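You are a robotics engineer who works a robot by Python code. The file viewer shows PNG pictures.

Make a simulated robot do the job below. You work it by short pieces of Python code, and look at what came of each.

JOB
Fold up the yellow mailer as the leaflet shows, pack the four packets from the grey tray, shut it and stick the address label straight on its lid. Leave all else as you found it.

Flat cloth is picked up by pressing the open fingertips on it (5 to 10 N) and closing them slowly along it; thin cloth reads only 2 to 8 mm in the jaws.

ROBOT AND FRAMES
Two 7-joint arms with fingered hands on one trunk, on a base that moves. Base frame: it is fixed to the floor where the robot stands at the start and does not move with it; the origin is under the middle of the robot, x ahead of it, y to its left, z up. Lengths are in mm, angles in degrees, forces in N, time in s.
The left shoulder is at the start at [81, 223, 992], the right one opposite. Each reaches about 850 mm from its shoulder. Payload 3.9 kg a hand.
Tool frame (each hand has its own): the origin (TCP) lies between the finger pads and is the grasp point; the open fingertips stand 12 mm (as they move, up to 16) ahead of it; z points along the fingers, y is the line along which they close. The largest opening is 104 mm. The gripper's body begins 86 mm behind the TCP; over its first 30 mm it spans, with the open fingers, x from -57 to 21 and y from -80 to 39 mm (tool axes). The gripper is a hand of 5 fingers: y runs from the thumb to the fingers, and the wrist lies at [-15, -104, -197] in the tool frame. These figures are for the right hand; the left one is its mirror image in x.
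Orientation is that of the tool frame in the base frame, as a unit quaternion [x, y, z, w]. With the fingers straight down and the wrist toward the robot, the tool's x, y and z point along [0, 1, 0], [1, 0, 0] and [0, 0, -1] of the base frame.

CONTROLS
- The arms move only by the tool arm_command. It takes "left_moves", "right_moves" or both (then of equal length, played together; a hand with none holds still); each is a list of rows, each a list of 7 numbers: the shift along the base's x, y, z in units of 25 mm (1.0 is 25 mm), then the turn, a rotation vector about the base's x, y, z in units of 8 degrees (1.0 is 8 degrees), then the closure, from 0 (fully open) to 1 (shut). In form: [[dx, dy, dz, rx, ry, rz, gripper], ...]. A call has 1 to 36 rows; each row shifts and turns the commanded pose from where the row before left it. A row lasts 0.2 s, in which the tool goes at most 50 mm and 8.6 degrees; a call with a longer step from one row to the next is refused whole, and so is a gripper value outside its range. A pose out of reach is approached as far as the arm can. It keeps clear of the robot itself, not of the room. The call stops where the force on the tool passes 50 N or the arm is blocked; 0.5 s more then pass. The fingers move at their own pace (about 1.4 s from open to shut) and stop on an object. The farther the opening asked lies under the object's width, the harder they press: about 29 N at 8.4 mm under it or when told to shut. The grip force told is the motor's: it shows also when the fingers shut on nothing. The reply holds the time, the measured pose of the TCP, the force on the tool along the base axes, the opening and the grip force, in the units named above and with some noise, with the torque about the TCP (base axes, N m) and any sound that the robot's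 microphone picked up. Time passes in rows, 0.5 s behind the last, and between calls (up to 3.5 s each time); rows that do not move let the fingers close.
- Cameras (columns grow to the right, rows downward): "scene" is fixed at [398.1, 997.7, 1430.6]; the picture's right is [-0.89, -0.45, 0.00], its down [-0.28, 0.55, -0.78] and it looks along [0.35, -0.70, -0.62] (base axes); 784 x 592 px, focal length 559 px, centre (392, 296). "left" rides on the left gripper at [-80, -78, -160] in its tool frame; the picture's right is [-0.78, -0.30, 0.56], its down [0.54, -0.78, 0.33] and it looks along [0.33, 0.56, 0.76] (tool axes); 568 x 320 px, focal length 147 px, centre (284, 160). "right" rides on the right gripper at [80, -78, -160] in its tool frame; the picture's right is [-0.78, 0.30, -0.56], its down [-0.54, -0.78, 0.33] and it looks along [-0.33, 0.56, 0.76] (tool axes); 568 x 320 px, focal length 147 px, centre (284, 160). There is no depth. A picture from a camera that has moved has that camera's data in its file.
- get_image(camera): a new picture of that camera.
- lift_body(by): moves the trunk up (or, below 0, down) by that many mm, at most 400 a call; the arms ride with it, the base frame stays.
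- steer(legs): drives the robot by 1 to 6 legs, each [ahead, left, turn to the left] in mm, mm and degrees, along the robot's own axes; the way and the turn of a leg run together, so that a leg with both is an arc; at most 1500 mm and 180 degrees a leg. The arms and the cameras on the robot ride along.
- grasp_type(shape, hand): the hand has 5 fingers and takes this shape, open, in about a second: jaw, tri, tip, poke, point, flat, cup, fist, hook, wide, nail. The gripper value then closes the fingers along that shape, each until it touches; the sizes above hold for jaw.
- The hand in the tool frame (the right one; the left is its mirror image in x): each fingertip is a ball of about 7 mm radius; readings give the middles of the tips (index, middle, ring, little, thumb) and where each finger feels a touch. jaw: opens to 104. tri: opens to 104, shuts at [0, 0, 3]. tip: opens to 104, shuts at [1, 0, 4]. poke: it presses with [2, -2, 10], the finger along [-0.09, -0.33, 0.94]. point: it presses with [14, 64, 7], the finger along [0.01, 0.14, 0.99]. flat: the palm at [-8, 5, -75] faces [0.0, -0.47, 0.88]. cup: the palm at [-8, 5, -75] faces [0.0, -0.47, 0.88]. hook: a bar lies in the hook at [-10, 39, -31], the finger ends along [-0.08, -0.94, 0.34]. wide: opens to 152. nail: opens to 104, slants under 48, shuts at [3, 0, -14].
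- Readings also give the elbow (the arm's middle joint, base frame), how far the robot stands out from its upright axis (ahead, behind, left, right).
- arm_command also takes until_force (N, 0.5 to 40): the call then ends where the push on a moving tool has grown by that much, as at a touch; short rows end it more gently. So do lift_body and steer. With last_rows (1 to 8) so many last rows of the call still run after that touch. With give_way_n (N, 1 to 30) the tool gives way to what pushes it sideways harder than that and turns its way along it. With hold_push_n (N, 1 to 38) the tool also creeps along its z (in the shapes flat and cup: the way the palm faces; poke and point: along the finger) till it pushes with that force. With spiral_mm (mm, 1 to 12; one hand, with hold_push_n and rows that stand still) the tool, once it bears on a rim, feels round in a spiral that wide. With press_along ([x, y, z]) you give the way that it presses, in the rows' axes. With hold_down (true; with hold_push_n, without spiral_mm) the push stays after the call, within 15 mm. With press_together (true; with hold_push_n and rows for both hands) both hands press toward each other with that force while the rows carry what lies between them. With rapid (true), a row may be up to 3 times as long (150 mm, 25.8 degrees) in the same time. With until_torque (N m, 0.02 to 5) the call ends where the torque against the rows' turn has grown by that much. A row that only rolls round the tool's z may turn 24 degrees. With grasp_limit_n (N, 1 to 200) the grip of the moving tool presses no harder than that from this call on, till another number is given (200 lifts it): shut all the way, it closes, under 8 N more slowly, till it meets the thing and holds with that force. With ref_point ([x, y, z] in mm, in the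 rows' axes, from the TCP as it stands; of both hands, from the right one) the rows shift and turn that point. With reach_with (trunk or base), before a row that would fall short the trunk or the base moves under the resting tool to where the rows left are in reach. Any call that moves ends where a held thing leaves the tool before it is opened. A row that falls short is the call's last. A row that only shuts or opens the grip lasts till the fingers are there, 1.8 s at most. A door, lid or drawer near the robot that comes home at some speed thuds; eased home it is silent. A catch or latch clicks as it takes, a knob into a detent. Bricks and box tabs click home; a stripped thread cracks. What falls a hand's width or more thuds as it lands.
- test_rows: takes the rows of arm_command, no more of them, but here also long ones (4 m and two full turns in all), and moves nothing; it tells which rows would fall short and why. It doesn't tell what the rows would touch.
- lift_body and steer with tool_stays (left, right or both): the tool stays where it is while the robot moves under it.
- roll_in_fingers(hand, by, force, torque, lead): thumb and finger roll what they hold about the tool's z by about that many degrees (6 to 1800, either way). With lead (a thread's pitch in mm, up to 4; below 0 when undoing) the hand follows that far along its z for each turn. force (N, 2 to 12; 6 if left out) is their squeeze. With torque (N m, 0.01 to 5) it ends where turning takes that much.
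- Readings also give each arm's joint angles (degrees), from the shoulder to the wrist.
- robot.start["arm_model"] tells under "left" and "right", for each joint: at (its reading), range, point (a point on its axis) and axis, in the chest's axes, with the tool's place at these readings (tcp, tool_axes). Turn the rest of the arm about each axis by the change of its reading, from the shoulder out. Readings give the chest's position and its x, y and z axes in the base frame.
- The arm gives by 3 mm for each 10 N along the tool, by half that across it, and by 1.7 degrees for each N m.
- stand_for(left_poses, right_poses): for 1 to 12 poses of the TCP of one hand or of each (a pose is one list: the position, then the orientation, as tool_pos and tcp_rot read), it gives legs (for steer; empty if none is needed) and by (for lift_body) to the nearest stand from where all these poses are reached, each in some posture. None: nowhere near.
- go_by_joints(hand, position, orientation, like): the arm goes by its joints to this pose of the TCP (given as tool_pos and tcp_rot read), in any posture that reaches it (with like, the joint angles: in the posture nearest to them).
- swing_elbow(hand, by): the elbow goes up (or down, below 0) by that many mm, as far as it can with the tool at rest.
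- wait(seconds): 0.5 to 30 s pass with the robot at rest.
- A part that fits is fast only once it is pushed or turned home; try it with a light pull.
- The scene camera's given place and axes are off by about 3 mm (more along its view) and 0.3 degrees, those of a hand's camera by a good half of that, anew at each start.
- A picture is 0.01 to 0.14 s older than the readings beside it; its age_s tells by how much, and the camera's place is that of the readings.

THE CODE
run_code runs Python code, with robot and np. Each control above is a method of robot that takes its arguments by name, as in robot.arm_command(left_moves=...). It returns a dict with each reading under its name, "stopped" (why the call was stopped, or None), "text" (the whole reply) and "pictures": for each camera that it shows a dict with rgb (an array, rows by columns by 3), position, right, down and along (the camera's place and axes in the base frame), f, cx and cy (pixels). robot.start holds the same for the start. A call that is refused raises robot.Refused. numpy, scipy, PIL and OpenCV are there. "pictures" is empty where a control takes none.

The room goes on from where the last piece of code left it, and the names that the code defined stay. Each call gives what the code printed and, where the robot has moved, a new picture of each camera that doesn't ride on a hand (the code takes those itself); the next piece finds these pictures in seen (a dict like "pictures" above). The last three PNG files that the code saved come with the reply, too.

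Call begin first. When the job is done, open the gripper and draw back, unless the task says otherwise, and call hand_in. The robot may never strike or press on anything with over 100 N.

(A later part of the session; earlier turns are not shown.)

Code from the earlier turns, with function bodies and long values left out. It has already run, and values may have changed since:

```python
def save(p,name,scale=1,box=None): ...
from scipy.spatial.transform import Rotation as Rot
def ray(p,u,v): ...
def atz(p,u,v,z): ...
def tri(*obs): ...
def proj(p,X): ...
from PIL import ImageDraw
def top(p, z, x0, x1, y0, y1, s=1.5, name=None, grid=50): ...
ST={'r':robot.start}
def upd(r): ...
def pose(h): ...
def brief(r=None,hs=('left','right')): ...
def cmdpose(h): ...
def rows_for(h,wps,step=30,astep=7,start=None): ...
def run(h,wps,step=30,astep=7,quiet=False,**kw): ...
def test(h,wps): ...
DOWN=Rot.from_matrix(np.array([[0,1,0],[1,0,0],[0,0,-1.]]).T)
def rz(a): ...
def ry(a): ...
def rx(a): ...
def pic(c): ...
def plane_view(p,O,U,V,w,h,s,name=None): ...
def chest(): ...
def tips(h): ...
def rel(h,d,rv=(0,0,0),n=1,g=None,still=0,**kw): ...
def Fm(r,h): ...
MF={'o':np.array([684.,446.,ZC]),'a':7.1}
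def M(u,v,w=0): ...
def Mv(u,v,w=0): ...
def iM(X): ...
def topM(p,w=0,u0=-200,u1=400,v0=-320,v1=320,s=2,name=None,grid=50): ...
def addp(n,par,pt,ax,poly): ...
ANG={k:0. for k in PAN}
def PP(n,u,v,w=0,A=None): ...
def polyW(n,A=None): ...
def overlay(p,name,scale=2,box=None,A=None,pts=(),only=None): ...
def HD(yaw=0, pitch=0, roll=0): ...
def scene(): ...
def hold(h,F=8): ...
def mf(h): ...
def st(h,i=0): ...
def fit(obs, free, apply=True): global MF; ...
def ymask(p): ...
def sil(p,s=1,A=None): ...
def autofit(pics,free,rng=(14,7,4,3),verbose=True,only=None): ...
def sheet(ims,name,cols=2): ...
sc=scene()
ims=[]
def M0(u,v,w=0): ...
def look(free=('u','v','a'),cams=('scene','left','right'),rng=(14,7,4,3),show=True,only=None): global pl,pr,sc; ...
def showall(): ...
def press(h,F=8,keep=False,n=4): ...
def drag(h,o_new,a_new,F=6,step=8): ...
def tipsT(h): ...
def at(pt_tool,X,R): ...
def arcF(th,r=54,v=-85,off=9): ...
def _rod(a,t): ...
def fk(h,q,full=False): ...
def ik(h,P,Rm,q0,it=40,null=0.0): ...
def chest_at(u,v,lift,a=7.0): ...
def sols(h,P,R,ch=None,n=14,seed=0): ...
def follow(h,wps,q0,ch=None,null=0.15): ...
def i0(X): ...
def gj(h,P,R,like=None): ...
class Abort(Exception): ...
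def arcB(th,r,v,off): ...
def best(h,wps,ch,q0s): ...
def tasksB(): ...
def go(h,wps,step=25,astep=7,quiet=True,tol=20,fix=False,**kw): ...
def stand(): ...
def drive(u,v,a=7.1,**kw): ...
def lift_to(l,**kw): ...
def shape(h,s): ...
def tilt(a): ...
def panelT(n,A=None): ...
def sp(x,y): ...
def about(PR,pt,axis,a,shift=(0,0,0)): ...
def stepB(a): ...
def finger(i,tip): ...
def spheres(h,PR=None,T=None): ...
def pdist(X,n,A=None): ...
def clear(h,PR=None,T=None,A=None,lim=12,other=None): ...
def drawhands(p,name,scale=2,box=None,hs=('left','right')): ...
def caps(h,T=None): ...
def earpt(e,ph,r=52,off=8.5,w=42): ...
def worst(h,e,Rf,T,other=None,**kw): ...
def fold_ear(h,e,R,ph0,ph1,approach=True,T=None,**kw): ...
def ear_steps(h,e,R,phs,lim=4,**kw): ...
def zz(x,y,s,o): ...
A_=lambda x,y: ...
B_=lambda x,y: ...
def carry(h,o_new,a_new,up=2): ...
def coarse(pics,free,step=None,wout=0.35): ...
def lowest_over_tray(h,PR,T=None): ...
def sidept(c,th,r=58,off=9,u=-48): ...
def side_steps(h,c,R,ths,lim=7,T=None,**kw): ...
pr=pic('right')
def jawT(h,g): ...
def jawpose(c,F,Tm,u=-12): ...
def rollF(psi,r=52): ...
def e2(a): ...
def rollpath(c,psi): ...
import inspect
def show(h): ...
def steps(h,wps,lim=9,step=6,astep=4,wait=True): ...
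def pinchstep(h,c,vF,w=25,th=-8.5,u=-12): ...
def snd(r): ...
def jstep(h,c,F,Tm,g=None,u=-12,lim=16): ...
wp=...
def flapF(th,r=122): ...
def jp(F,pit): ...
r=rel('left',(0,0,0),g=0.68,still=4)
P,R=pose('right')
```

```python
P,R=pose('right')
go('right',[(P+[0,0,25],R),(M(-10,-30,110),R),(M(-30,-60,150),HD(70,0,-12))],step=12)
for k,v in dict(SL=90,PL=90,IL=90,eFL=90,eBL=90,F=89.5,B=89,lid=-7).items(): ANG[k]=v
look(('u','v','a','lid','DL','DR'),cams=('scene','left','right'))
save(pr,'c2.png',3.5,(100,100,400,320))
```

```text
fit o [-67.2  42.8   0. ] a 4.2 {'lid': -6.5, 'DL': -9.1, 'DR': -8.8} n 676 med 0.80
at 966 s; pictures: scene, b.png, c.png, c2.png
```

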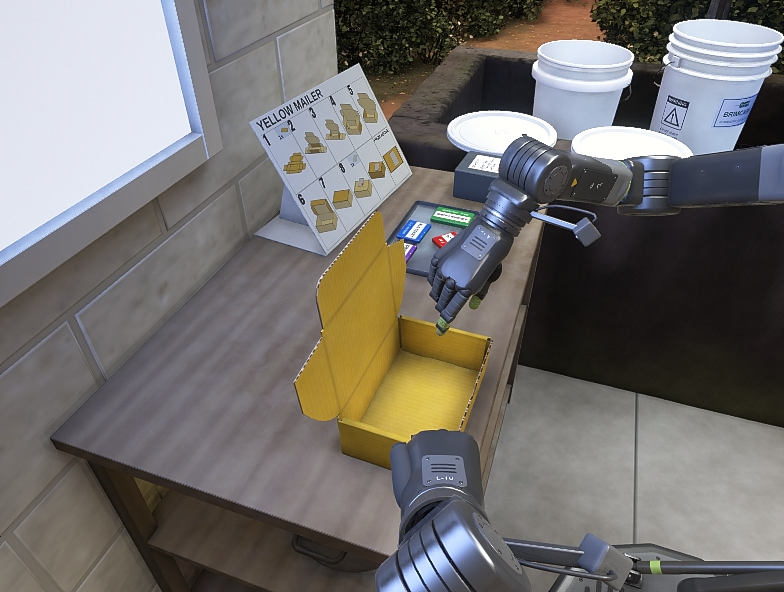

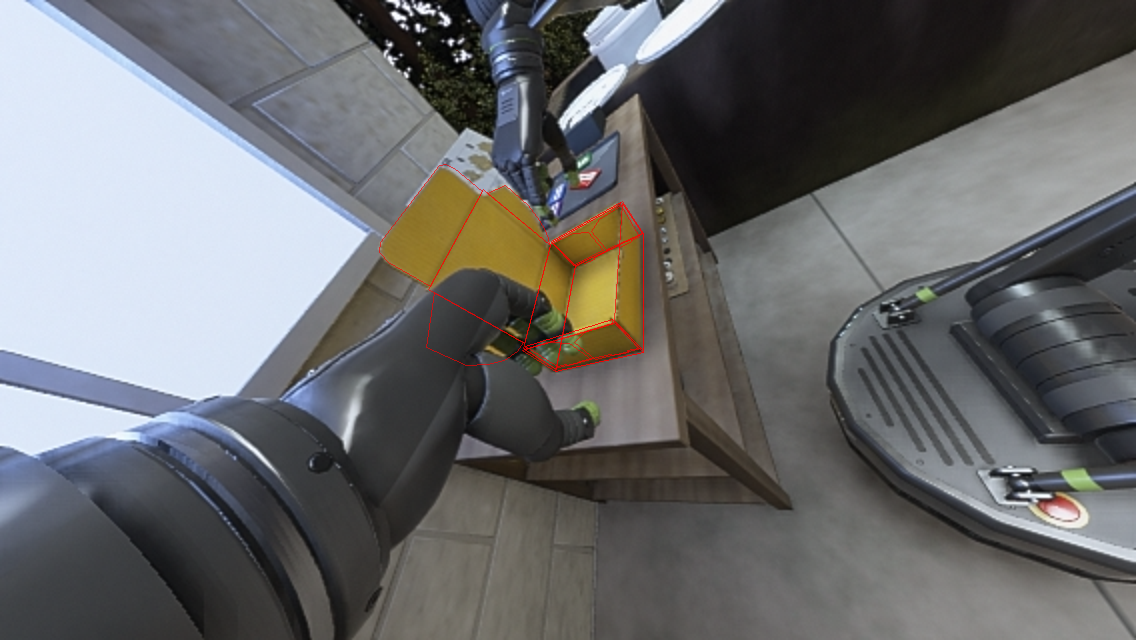

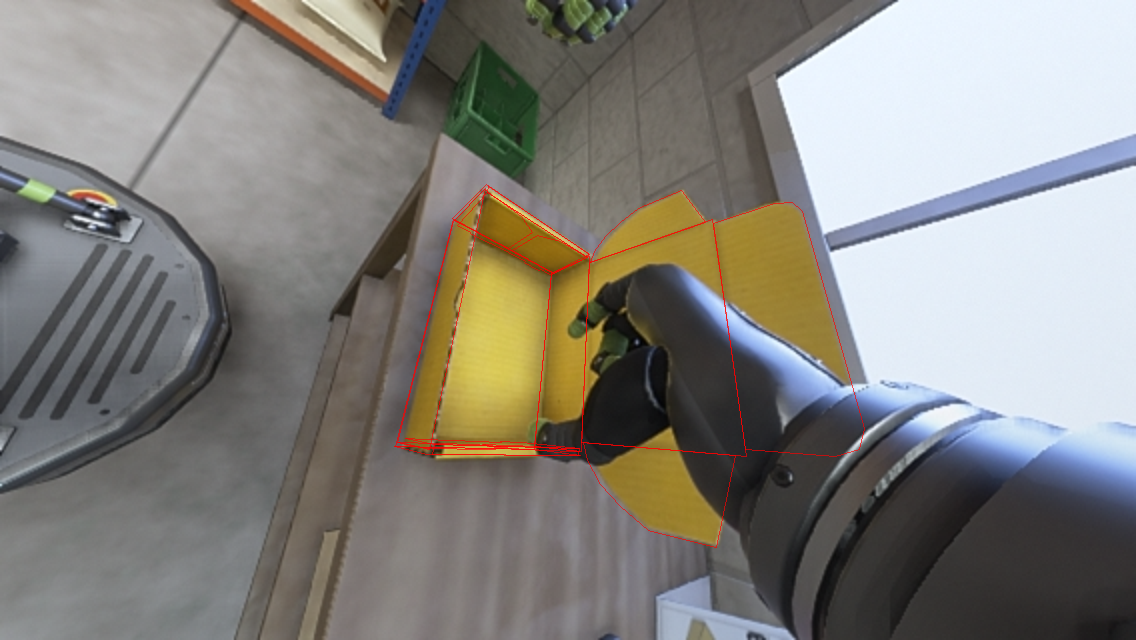

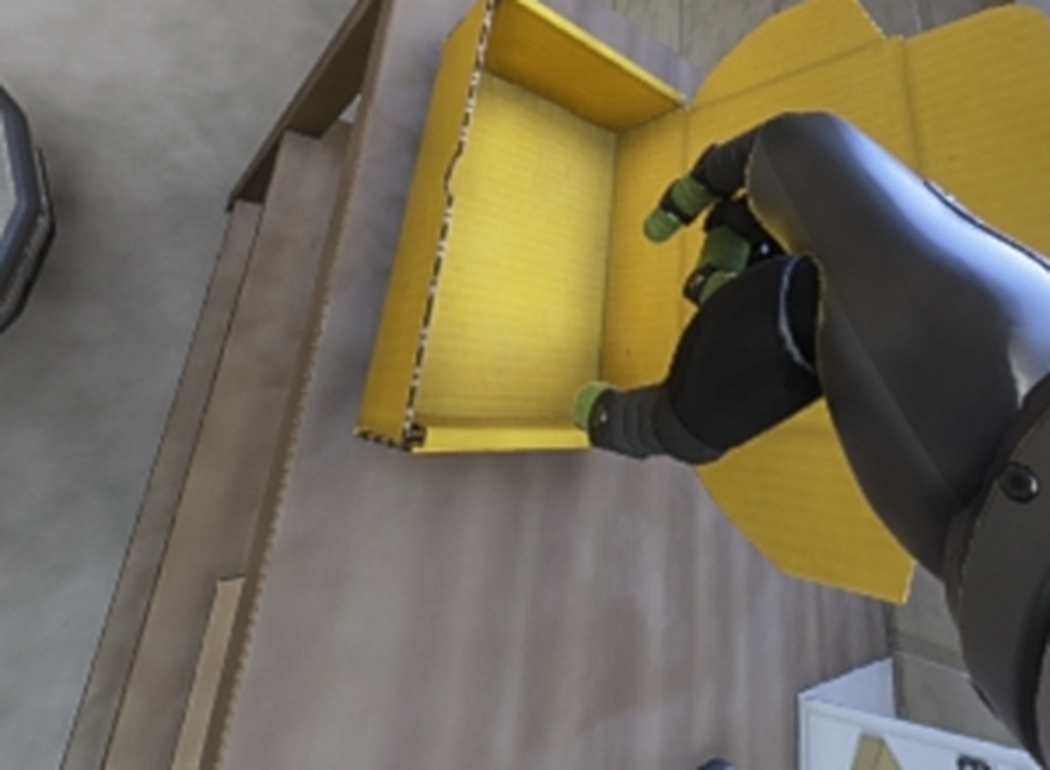

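```python
go('left',[(M(-200,330,230),HD(-40,20))],step=25)
go('right',[(M(-90,-200,200),HD(30,0))],step=25)
shape('right','jaw');rel('right',(0,0,0),g=0.0,still=3)
drive(-560,-110)
print(ST['r']['right_joint angles'],ST['r']['left_joint angles'])
Rv=HD(0,-10)
wp=[(np.array([740,40,960.]),HD(0,0))]
print(test('right',wp)[:100])
go('right',wp,step=25)
sc=scene();pr=pic('right');pA=pr
save(pr,'a.png',2.2);save(sc,'b.png',5,(370,140,560,300))
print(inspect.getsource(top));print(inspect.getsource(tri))
```

```text
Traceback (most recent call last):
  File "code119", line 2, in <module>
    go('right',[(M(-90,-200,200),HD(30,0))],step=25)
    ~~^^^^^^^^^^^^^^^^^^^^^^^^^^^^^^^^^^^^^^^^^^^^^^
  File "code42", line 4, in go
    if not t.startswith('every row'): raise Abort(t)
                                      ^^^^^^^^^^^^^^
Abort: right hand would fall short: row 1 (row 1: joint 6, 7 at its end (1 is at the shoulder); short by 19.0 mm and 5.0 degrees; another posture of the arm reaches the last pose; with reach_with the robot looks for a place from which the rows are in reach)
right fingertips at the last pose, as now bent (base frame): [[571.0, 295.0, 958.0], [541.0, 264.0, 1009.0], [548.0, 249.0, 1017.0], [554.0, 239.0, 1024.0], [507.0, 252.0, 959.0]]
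at 968 s; pictures: scene
```

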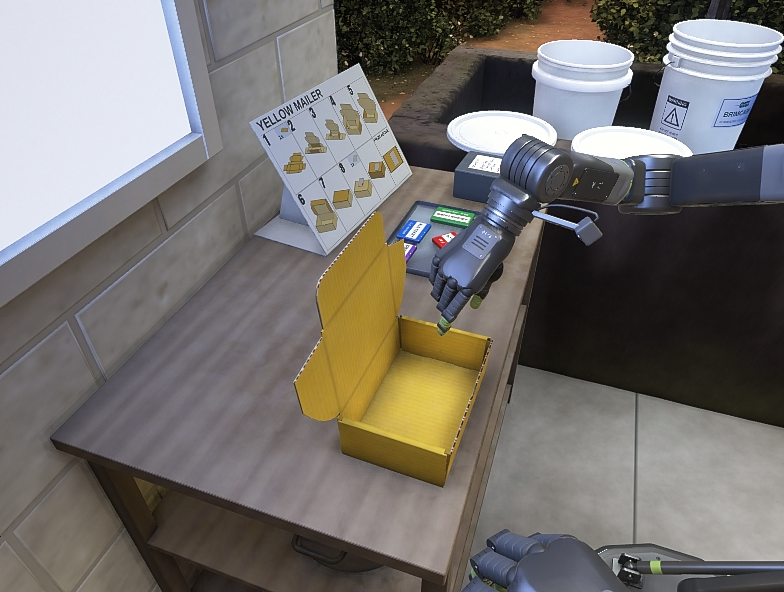

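```python
go('right',[(M(-90,-200,200),HD(75,5))],step=25)
shape('right','jaw');rel('right',(0,0,0),g=0.0,still=3)
drive(-560,-110)
print(ST['r']['right_joint angles'],ST['r']['left_joint angles'])
wp=[(np.array([760,40,930.]),HD(80,0))]
print(test('right',wp)[:100])
go('right',wp,step=25)
sc=scene();pr=pic('right');pA=pr
save(pr,'a.png',2.2);save(sc,'b.png',5,(370,140,560,300))
```

```text
stand (array([-556.9, -108.4]), 7.2, [-273.0, 119.0]) None
[49.1, 58.2, -34.0, 110.2, -82.8, 76.5, 147.4] [43.3, 114.6, -56.6, 131.7, 151.0, -21.4, -65.1]
every row is in reach
right fingertips at the last pose, as now bent (base frame): [[760.0, 99.0, 92
at 976 s; pictures: scene, a.png, b.png
```

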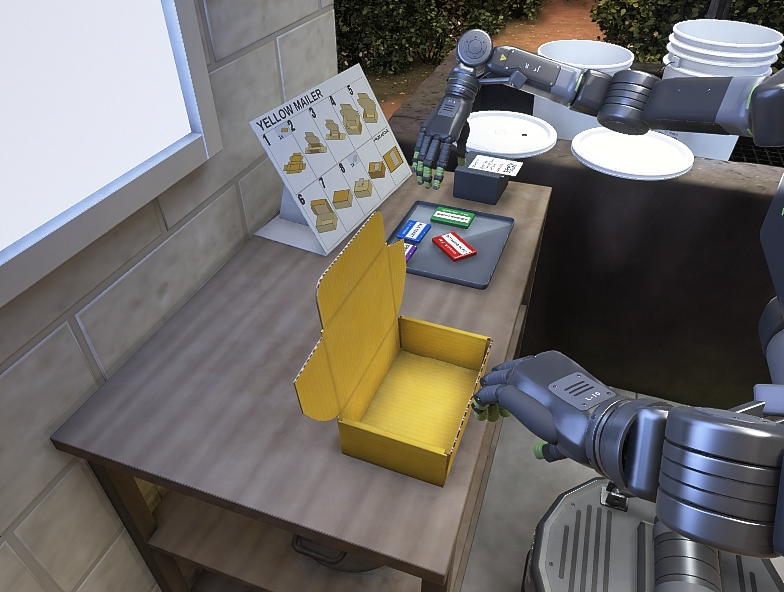

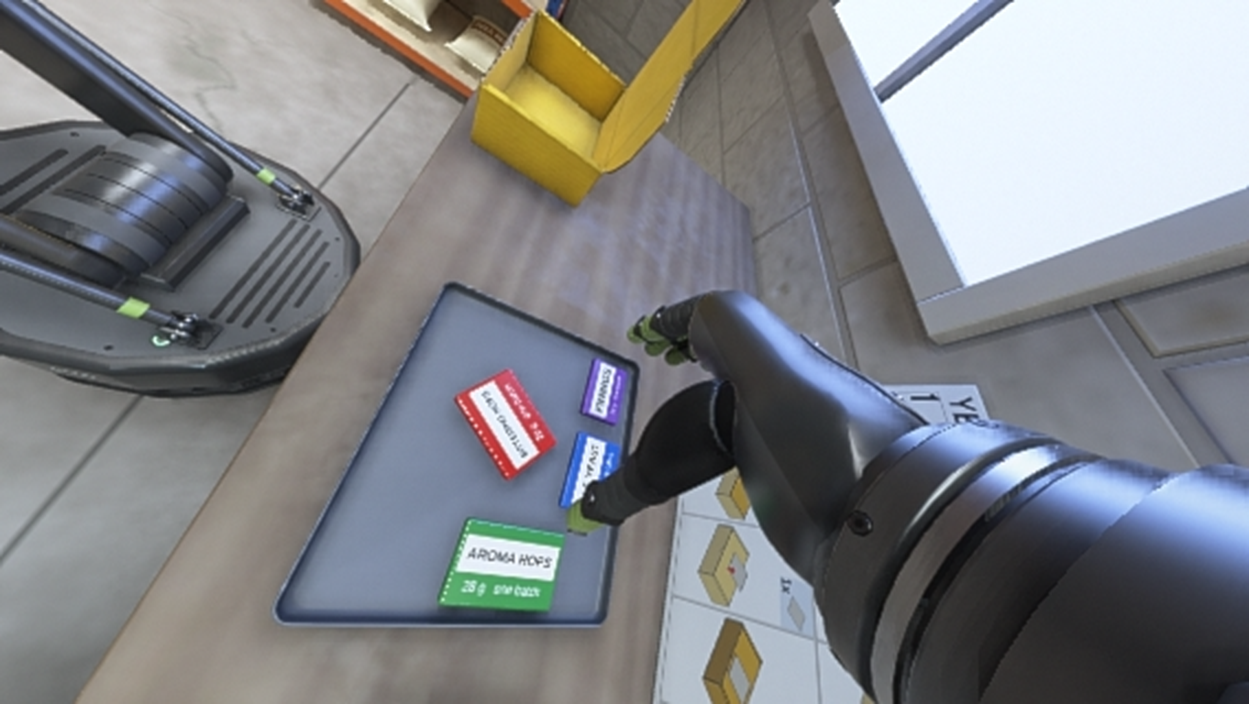

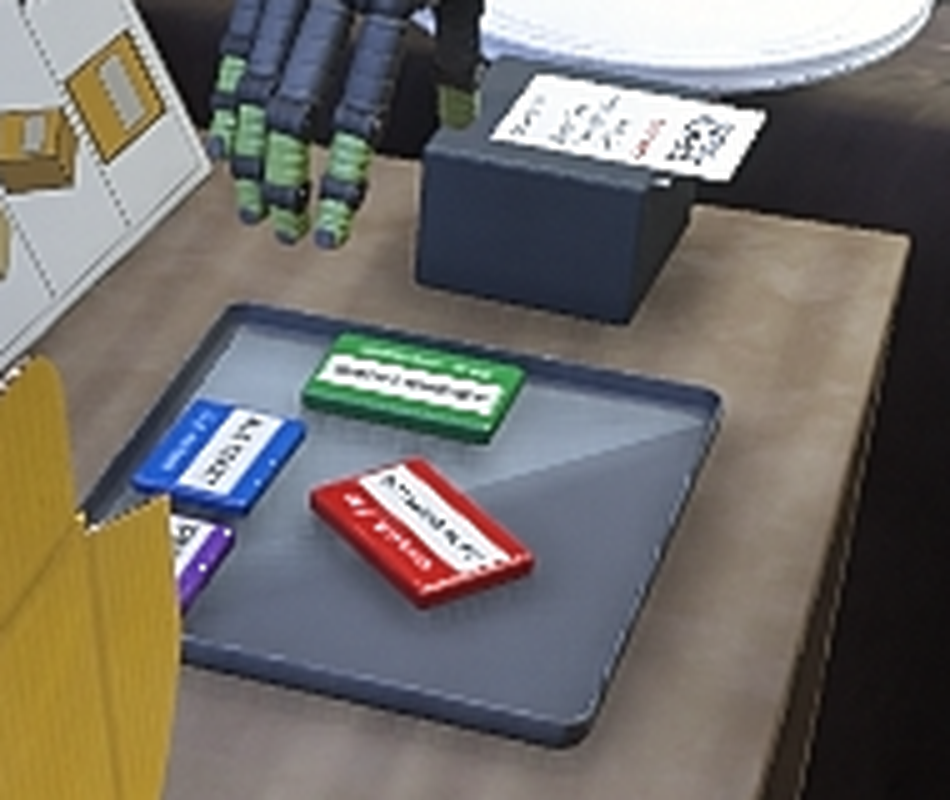

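```python
go('right',[(np.array([835,95,880.]),HD(80,0))],step=25);upd(robot.wait(seconds=0.5))
pB=pic('right');sc=scene()
ims=[top(p,775,660,910,-140,180,s=2.4,grid=25) for p in (pA,pB,sc)]
for i,n in enumerate('abc'): ims[i].save(n+'.png')
```

```text
Traceback (most recent call last):
  File "code121", line 1, in <module>
    go('right',[(np.array([835,95,880.]),HD(80,0))],step=25);upd(robot.wait(seconds=0.5))
    ~~^^^^^^^^^^^^^^^^^^^^^^^^^^^^^^^^^^^^^^^^^^^^^^^^^^^^^^
  File "code42", line 4, in go
    if not t.startswith('every row'): raise Abort(t)
                                      ^^^^^^^^^^^^^^
Abort: right hand would fall short: row 1 (row 1: the arm is stretched; short by 23.0 mm and 0.0 degrees; the last pose is in reach with the trunk moved by -50.0 mm; with reach_with the robot looks for a place from which the rows are in reach)
right fingertips at the last pose, as now bent (base frame): [[836.0, 154.0, 878.0], [853.0, 153.0, 877.0], [869.0, 151.0, 880.0], [885.0, 148.0, 900.0], [830.0, 37.0, 879.0]]
at 976 s; pictures: scene
```

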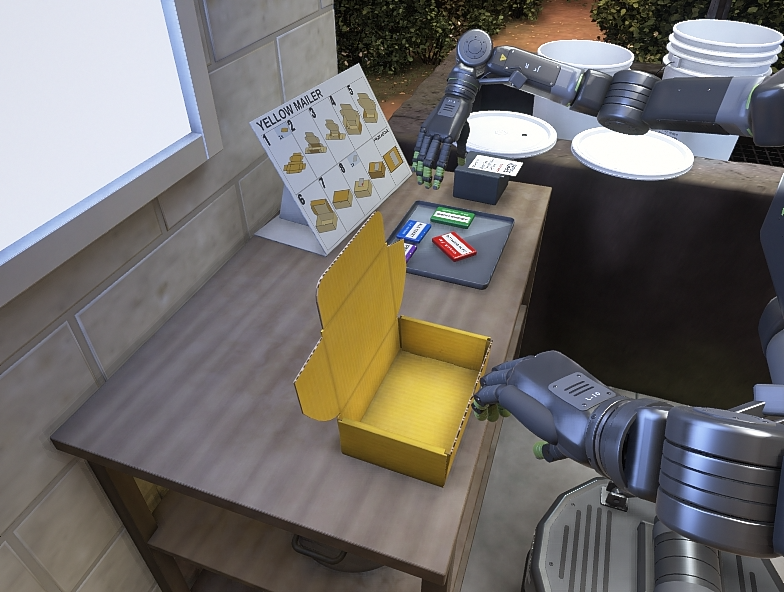

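```python
print(iM(pose('left')[0]))
go('left',[(M(-190,330,250),HD(-40,20))],step=25)
drive(-500,-130);lift_to(100)
print(iM(pose('left')[0]),pose('right')[0])
go('right',[(np.array([835,95,885.]),HD(80,0))],step=25);upd(robot.wait(seconds=0.5))
pB=pic('right');sc=scene()
ims=[top(p,775,660,910,-140,180,s=2.4,grid=25) for p in (pA,pB,sc)]
for i,n in enumerate('abc'): ims[i].save(n+'.png')
```

```text
[-164.7  162.5  231.6]
stand (array([-501.1, -129.4]), 7.2, [-274.0, 117.0]) None
lift [-225.0, 166.0] None
[-131.6  311.6  198.5] [814.   24.2 881.2]
at 983 s; pictures: scene, a.png, b.png, c.png
```

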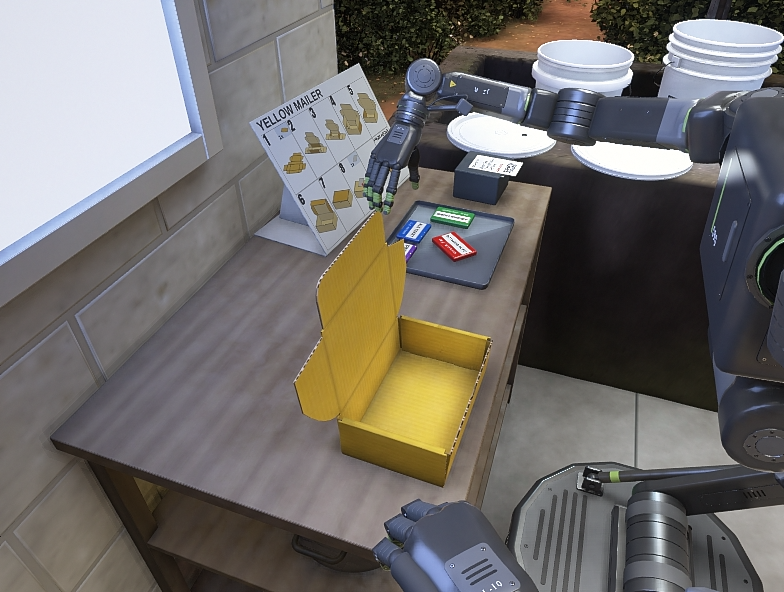

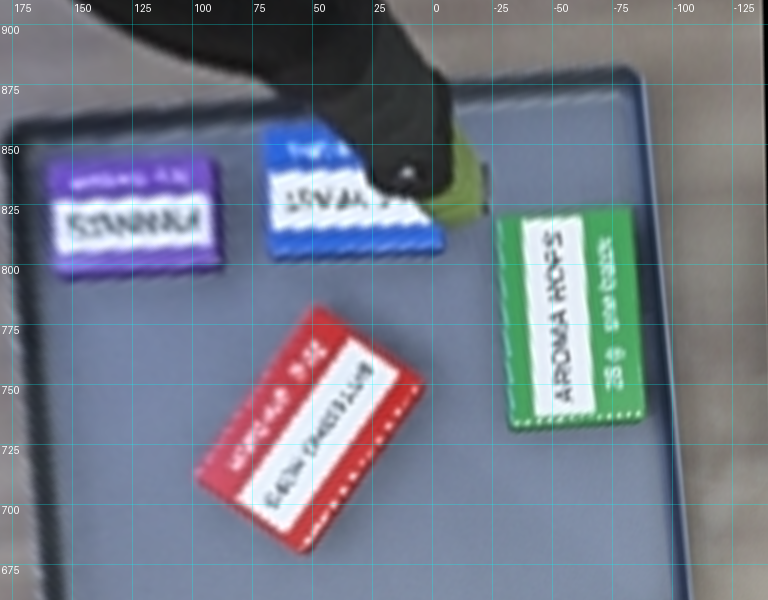

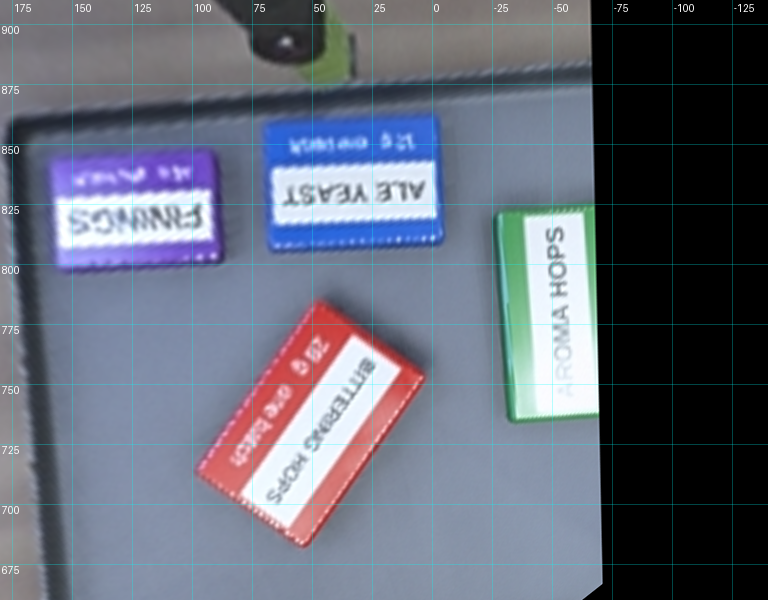

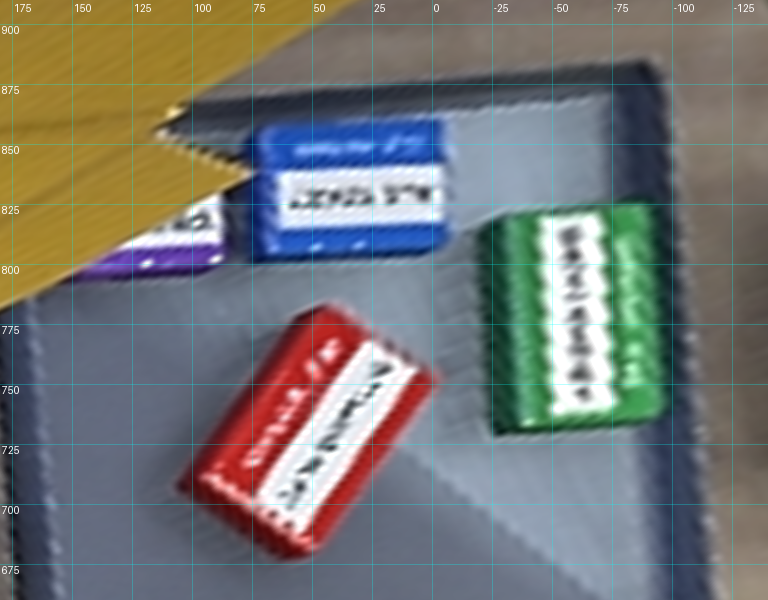

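```python
shape('right','tri');rel('right',(0,0,0),g=0.2,still=3);print(tipsT('right').round(1),ST['r']['right_gripper_width'])
def RY(a,p=0,r=0): return HD(a-MF['a'],p,r)
# name: centre, closing direction (base yaw), width, place(u,v,layer)
PK={'red':((733.9,50.0),54.8,56,(2,45,0)),'purple':((822.7,122.0),2,48,(2,-28,0)),'green':((778.5,-58.5),3.8,90.5,(2,8,1)),'blue':((833.5,32.3),92,73,(2,8,2))}
def pickpose(n,z=775,off=0,dx=2.5):
    (x,y),a,w,_=PK[n];R=RY(a);return (np.array([x,y,z])+R.apply([dx,off,0]),R)
def placepose(n,dz=0):
    u,v,l=PK[n][3];return (M(u,v,13+13*l+dz),HD(90))
def up(w,d): return (w[0]+[0,0,d],w[1])
def dense(wps,n=4):
    out=[]
    for a,b in zip(wps[:-1],wps[1:]):
        rv=(b[1]*a[1].inv()).as_rotvec()
        for f in np.linspace(0,1,n+1)[1:]: out.append((a[0]+(b[0]-a[0])*f,Rot.from_rotvec(rv*f)*a[1]))
    return out
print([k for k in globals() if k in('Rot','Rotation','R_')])
Rot=type(DOWN)
mid=(M(-30,-190,140),HD(70))
path=[pose('right')]
for n in PK: path+=[up(pickpose(n),90),pickpose(n),up(pickpose(n),90),mid,up(placepose(n),110),placepose(n),up(placepose(n),110),mid]
D=dense(path)
for mg,q,el in sols('right',*pose('right'),n=30): print(round(mg,1),q.round(),el.round(),follow('right',D,q)[:2])
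print(ST['r']['right_joint angles'])
```

```text
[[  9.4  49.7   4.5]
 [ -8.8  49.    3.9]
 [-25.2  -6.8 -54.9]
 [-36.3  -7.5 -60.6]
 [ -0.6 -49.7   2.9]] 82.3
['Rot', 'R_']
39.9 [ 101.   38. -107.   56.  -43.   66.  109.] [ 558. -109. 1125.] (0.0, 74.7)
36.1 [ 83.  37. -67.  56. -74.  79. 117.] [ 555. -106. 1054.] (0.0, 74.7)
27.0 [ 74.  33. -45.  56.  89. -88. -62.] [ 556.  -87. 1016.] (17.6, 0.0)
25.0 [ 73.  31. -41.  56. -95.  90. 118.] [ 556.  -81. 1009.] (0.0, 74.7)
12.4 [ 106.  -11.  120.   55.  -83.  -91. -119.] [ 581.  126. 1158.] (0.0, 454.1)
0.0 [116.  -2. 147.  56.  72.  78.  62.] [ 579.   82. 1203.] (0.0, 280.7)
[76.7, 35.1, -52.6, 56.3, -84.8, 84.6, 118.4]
at 986 s; pictures: scene
```

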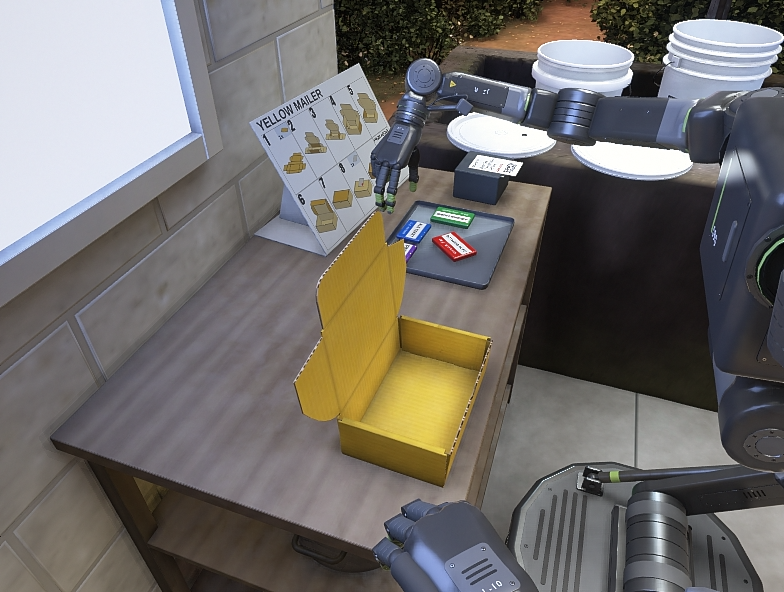

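```python
Pg=np.array([700,30,960.]);Rg=HD(75,5)
go('right',[(Pg,Rg)],step=25)
S_=sols('right',Pg,Rg,n=30)
for mg,q,el in S_: print(round(mg,1),q.round(),el.round())
c=[s for s in S_ if s[1][5]<0 and s[1][4]>0 and s[1][1]<80 and s[1][1]>10][0]
gj('right',Pg,Rg,like=c[1])
```

```text
41.7 [ 97.  70. -84.  96. 122. -68. -50.] [ 431. -241. 1110.]
40.4 [ 114.   70. -107.   96.  -51.   63.  126.] [ 428. -240. 1142.]
38.0 [ 77.  68. -58.  96. -66.  75. 134.] [ 436. -235. 1071.]
29.0 [ 59.  60. -32.  96. 104. -86. -42.] [ 448. -216. 1018.]
22.3 [-32. 125.  22.  96. -19.  50. 104.] [ 429. -204. 1248.]
21.1 [-44. 116.  43.  96. 143. -55. -63.] [ 426. -229. 1195.]
13.9 [133.  -9. 132.  96.  79.  90.  38.] [ 524.  113. 1294.]
13.5 [ 133.   -9.  131.   96. -100.  -91. -142.] [ 525.  115. 1293.]
0.0 [ -27.  147.   -4.   96. -158.  -50. -108.] [ 449. -115. 1327.]
right pos [699.3, 29.2, 959.6] q [0.094, 0.995, 0.041, 0.007] F [0.9, 0.3, -0.7] w 82.3 j [94.7, 71.2, -80.8, 97.9, 121.1, -68.7, -49.2]
t 992.7 stopped None base [203.4, 256.8, 7.2] {}
elbow [431.2, -243.1, 1102.7]
at 993 s; pictures: scene
```

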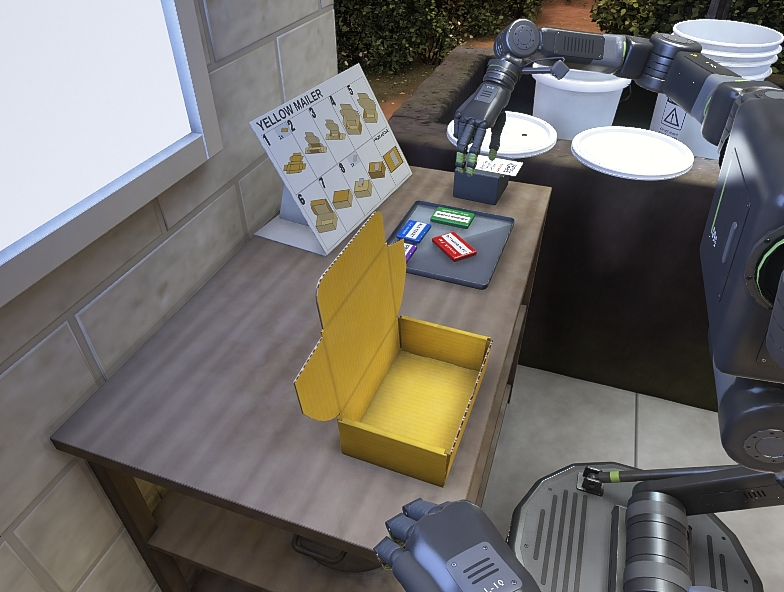

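```python
def pickpose(n,z=775,off=0,dx=0):
    (x,y),a,w,_=PK[n];R=RY(a);return (np.array([x,y,z])+R.apply([dx,off,0]),R)
def handview(name='a.png',h='right',box=(200,90,400,290),s=5):
    p=pic(h);save(p,name,s,box);return p
r=upd(robot.swing_elbow(hand='right',by=-60))
wp=pickpose('red')
go('right',[(*up(wp,60),0.28),up(wp,22)],step=20,fix=True);print(pose('right')[0],ST['r']['right_gripper_width'],ST['r']['right_joint angles'])
p=handview();top(p,775,660,910,-140,180,s=2.4,grid=25,name='b.png');print(tips('right').round())
```

```text
[732.3  50.5 798.1] 75.5 [52.5, 61.4, -53.4, 99.1, 82.8, -55.0, -20.0]
[[750.  92. 795.]
 [766.  81. 794.]
 [749.  30. 853.]
 [758.  22. 860.]
 [706.  13. 795.]]
at 997 s; pictures: scene, a.png, b.png
```

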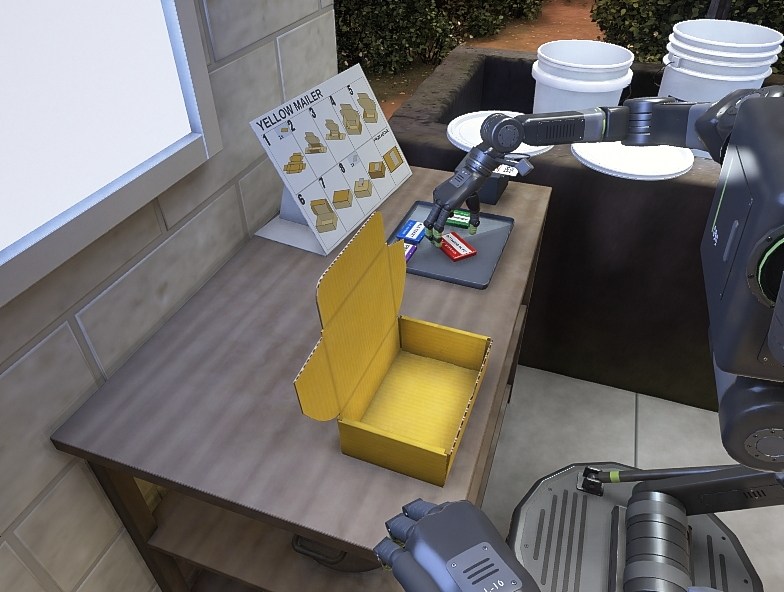

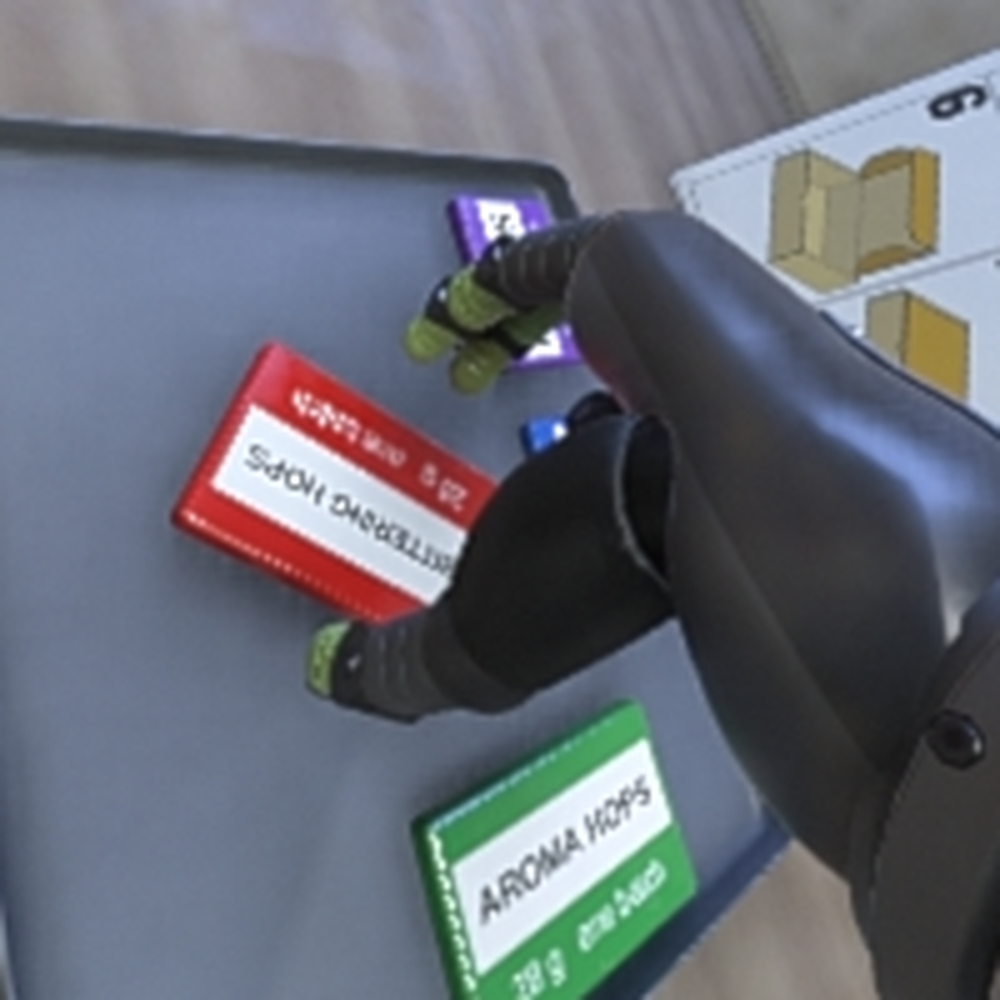

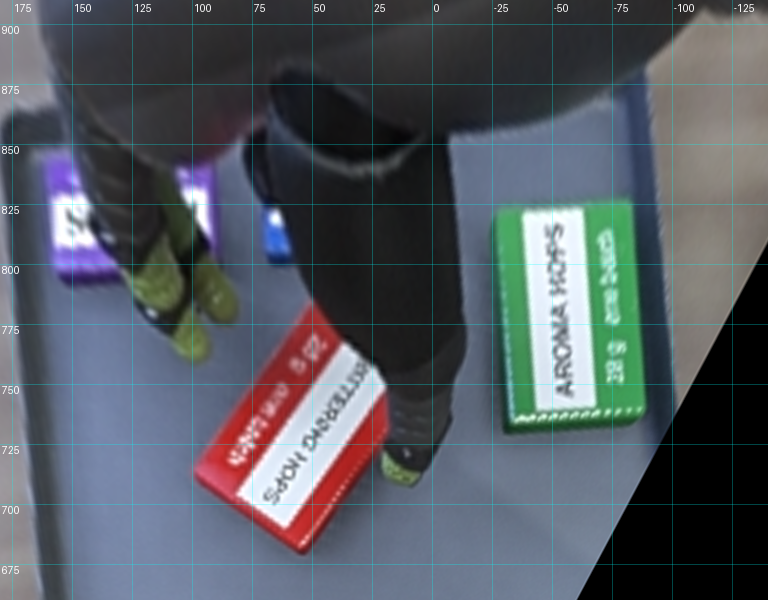

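```python
def touchdown(h,d=30,F=2.0):
    r=run(h,[(pose(h)[0]+[0,0,-d],None)],step=2.5,until_force=F,quiet=True);print('touch z',pose(h)[0].round(1),r[h+'_contact_force'],[i for i,t in enumerate(r.get(h+'_touch') or []) if t],(r['stopped'] or '')[:30]);return r
def grab(h,lim=8,g=1.0):
    r=rel(h,(0,0,0),g=g,still=6,grasp_limit_n=lim);print('grip',r[h+'_gripper_width'],r[h+'_gripper_force'],r.get(h+'_touch'),r[h+'_contact_force']);return r
touchdown('right')
rel('right',(0,0,1.5),still=1);print(pose('right')[0],ST['r']['right_contact_force'])
grab('right',9)
r=rel('right',(0,0,40),n=8);print(r['stopped'],r['right_gripper_width'],r['right_contact_force'])
p=handview();save(scene(),'b.png',5,(370,140,560,300))
```

```text
touch z [731.3  49.5 776.4] [-0.1, 0.5, -0.4] [] stopped in row 11 (right hand)
[731.9  49.8 778.3] [0.9, -0.1, -0.2]
grip 52.3 9.3 [[9.4, 27.1, 4.1], [-8.7, 26.7, 3.9], None, None, [0.1, -30.8, 3.0]] [-0.2, 0.6, 0.2]
None 52.3 [0.5, -0.9, 0.1]
at 1006 s; pictures: scene, a.png, b.png
```

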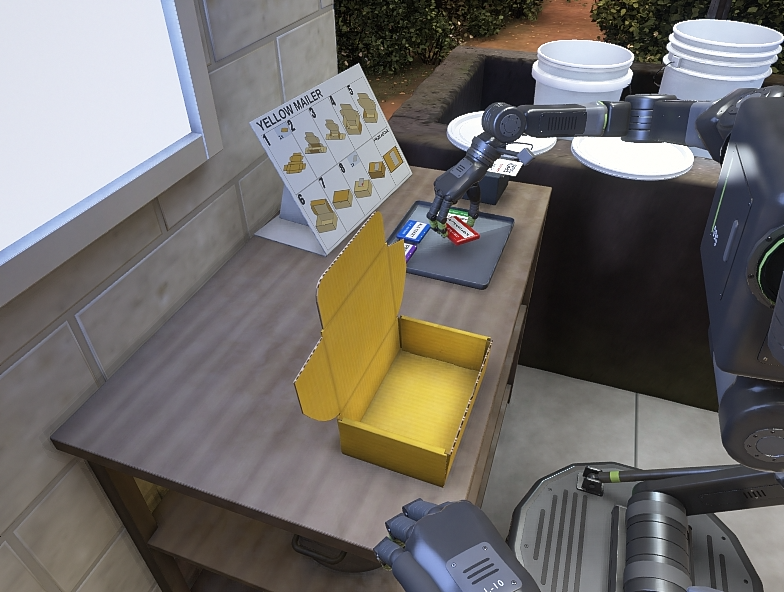

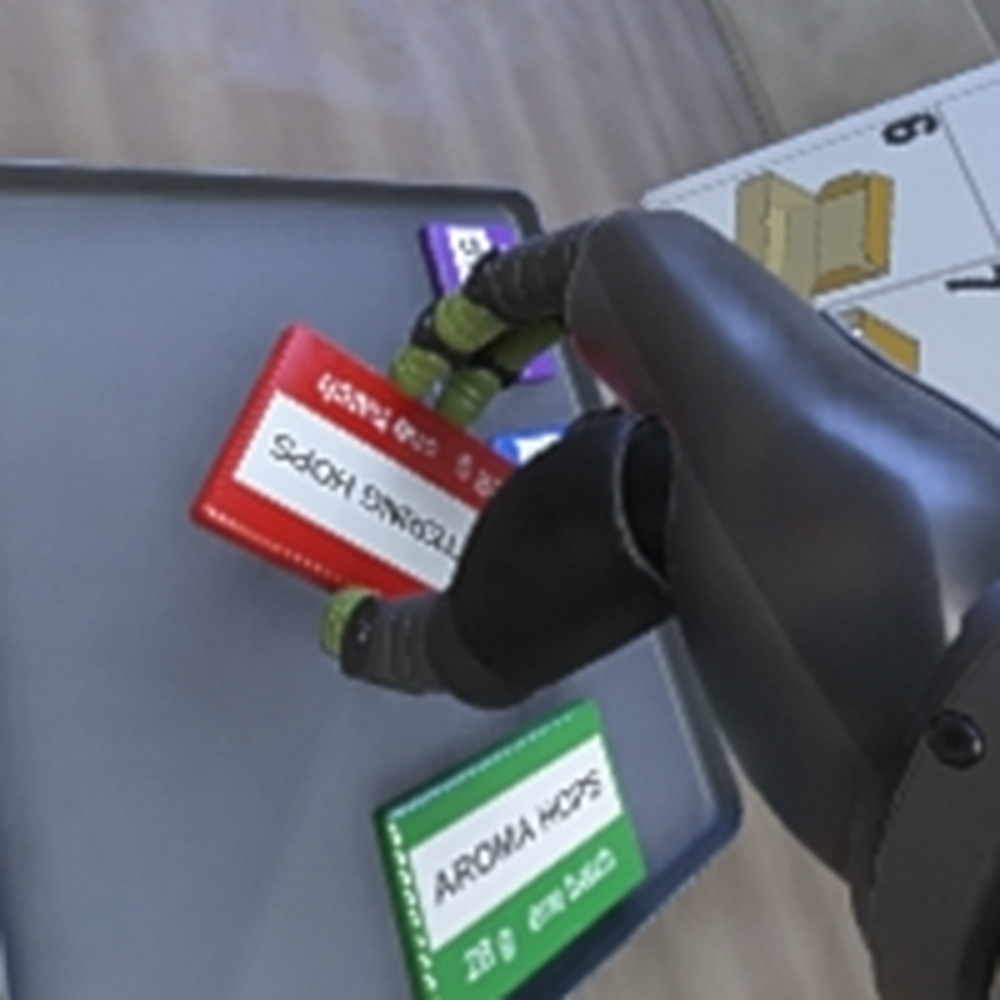

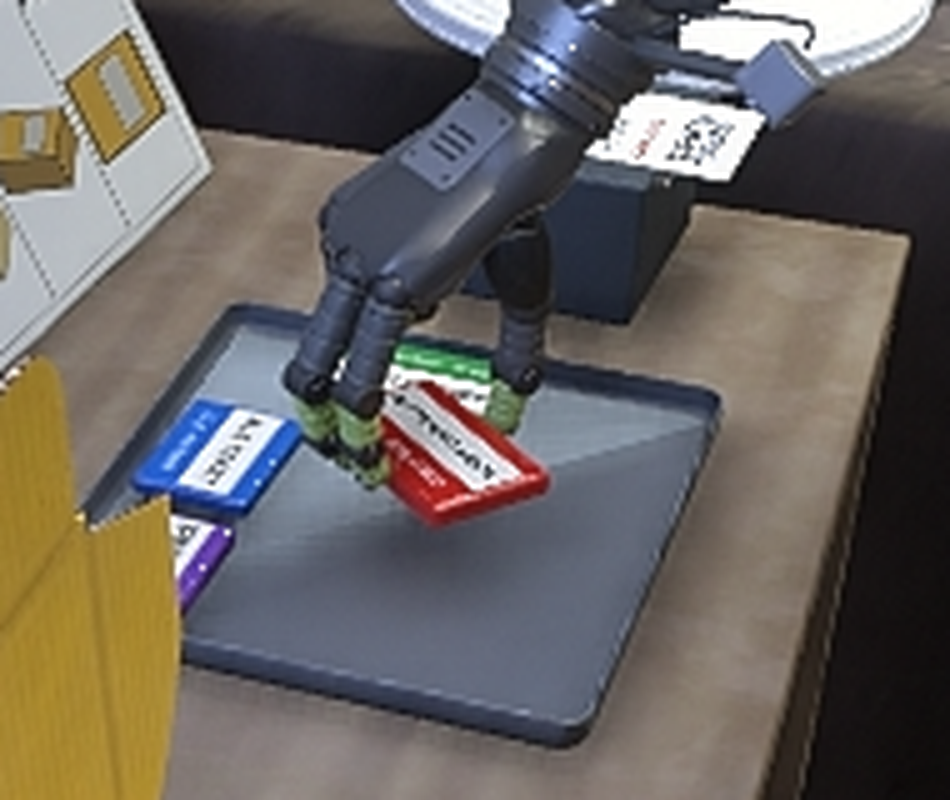

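```python
wp=placepose('red')
print(clear('right',wp,lim=15))
P,R=pose('right')
go('right',[(P+[0,0,60],R),mid,(M(-15,0,130),HD(90)),up(wp,100),up(wp,18)],step=20,fix=True)
print(ST['r']['right_gripper_width'],ST['r']['right_joint angles'],iM(pose('right')[0]))
touchdown('right',F=2.0)
r=rel('right',(0,0,0),g=0.36,still=4);print(r['right_gripper_width'],snd(r))
go('right',[(pose('right')[0]+[0,0,100],None)],step=12)
p=handview(box=(150,60,400,300),s=4)
```

```text
{'base:t4': 1, 'base:t1': 2, 'base:t0': 2, 'table:t1': 3, 'table:t4': 3, 'IL:f1': 4, 'table:t0': 4, 'eBL:f1': 9, 'IL:t1': 11, 'IL:f0': 11, 'PL:f1': 12, 'SL:f1': 13, 'eFL:f1': 15}
52.0 [77.0, -3.8, -85.9, 71.0, 79.9, -52.9, -15.8] [ 2.7 43.  30.2]
touch z [610.4 523.1 775.8] [-0.2, -0.8, 0.2] [0, 1, 4] stopped in row 9 (right hand):
65.2 []
at 1022 s; pictures: scene, a.png
```

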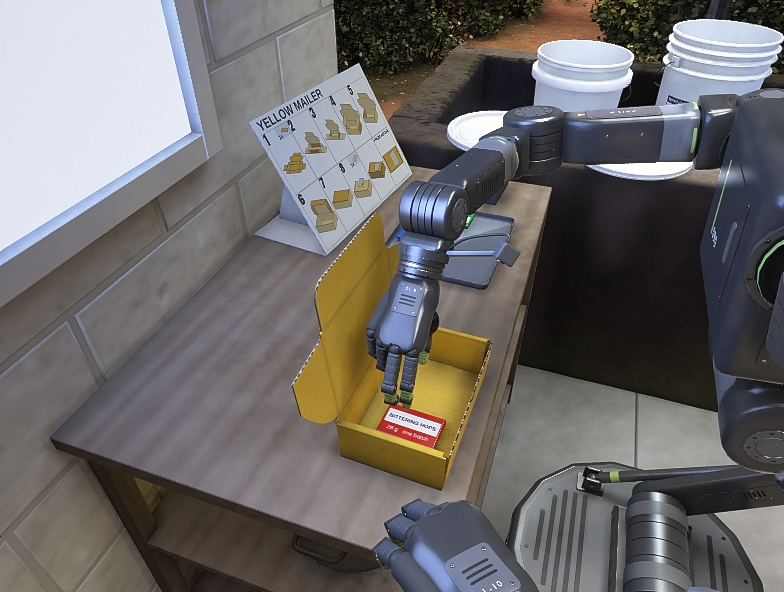

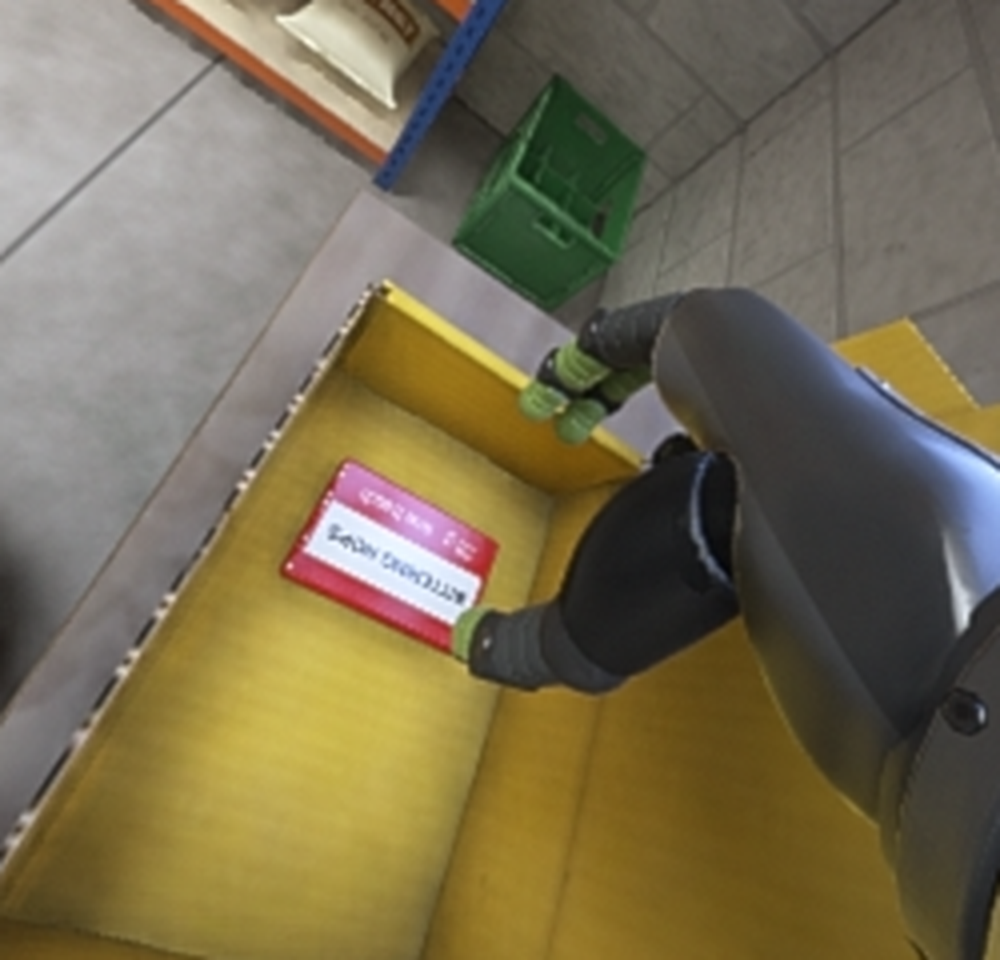

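```python
look(('u','v','a','lid'),cams=('scene','left','right'),show=False)
go('right',[(M(-15,0,130),HD(90)),mid],step=25)
PK['purple']=((819.0,116.0),2,48,(2,-28,0))
wp=pickpose('purple')
go('right',[(*up(wp,70),0.42),up(wp,20)],step=20,fix=True);upd(robot.wait(seconds=0.5));print(pose('right')[0],ST['r']['right_gripper_width'],ST['r']['right_joint angles'])
p=handview();im=top(p,775,760,910,0,200,s=4.5,grid=25);d=ImageDraw.Draw(im)
for t in tips('right')[[0,1,4]]:
    a,b=(200-t[1])*4.5,(910-t[0])*4.5;d.ellipse([a-31,b-31,a+31,b+31],outline=(255,0,0))
im.save('b.png');print(tips('right').round(1))
```

```text
fit o [-68.8  46.5   0. ] a 4.7 {'lid': -6.8} n 642 med 0.73
[820.6 115.4 795.1] 58.9 [78.7, 44.5, -85.8, 93.1, 44.4, -63.5, 64.4]
[[856.8 125.1 791.8]
 [858.8 107.6 791.5]
 [814.2  89.9 849.2]
 [814.5  78.6 855.9]
 [782.1 114.8 792.4]]
at 1031 s; pictures: scene, a.png, b.png
```

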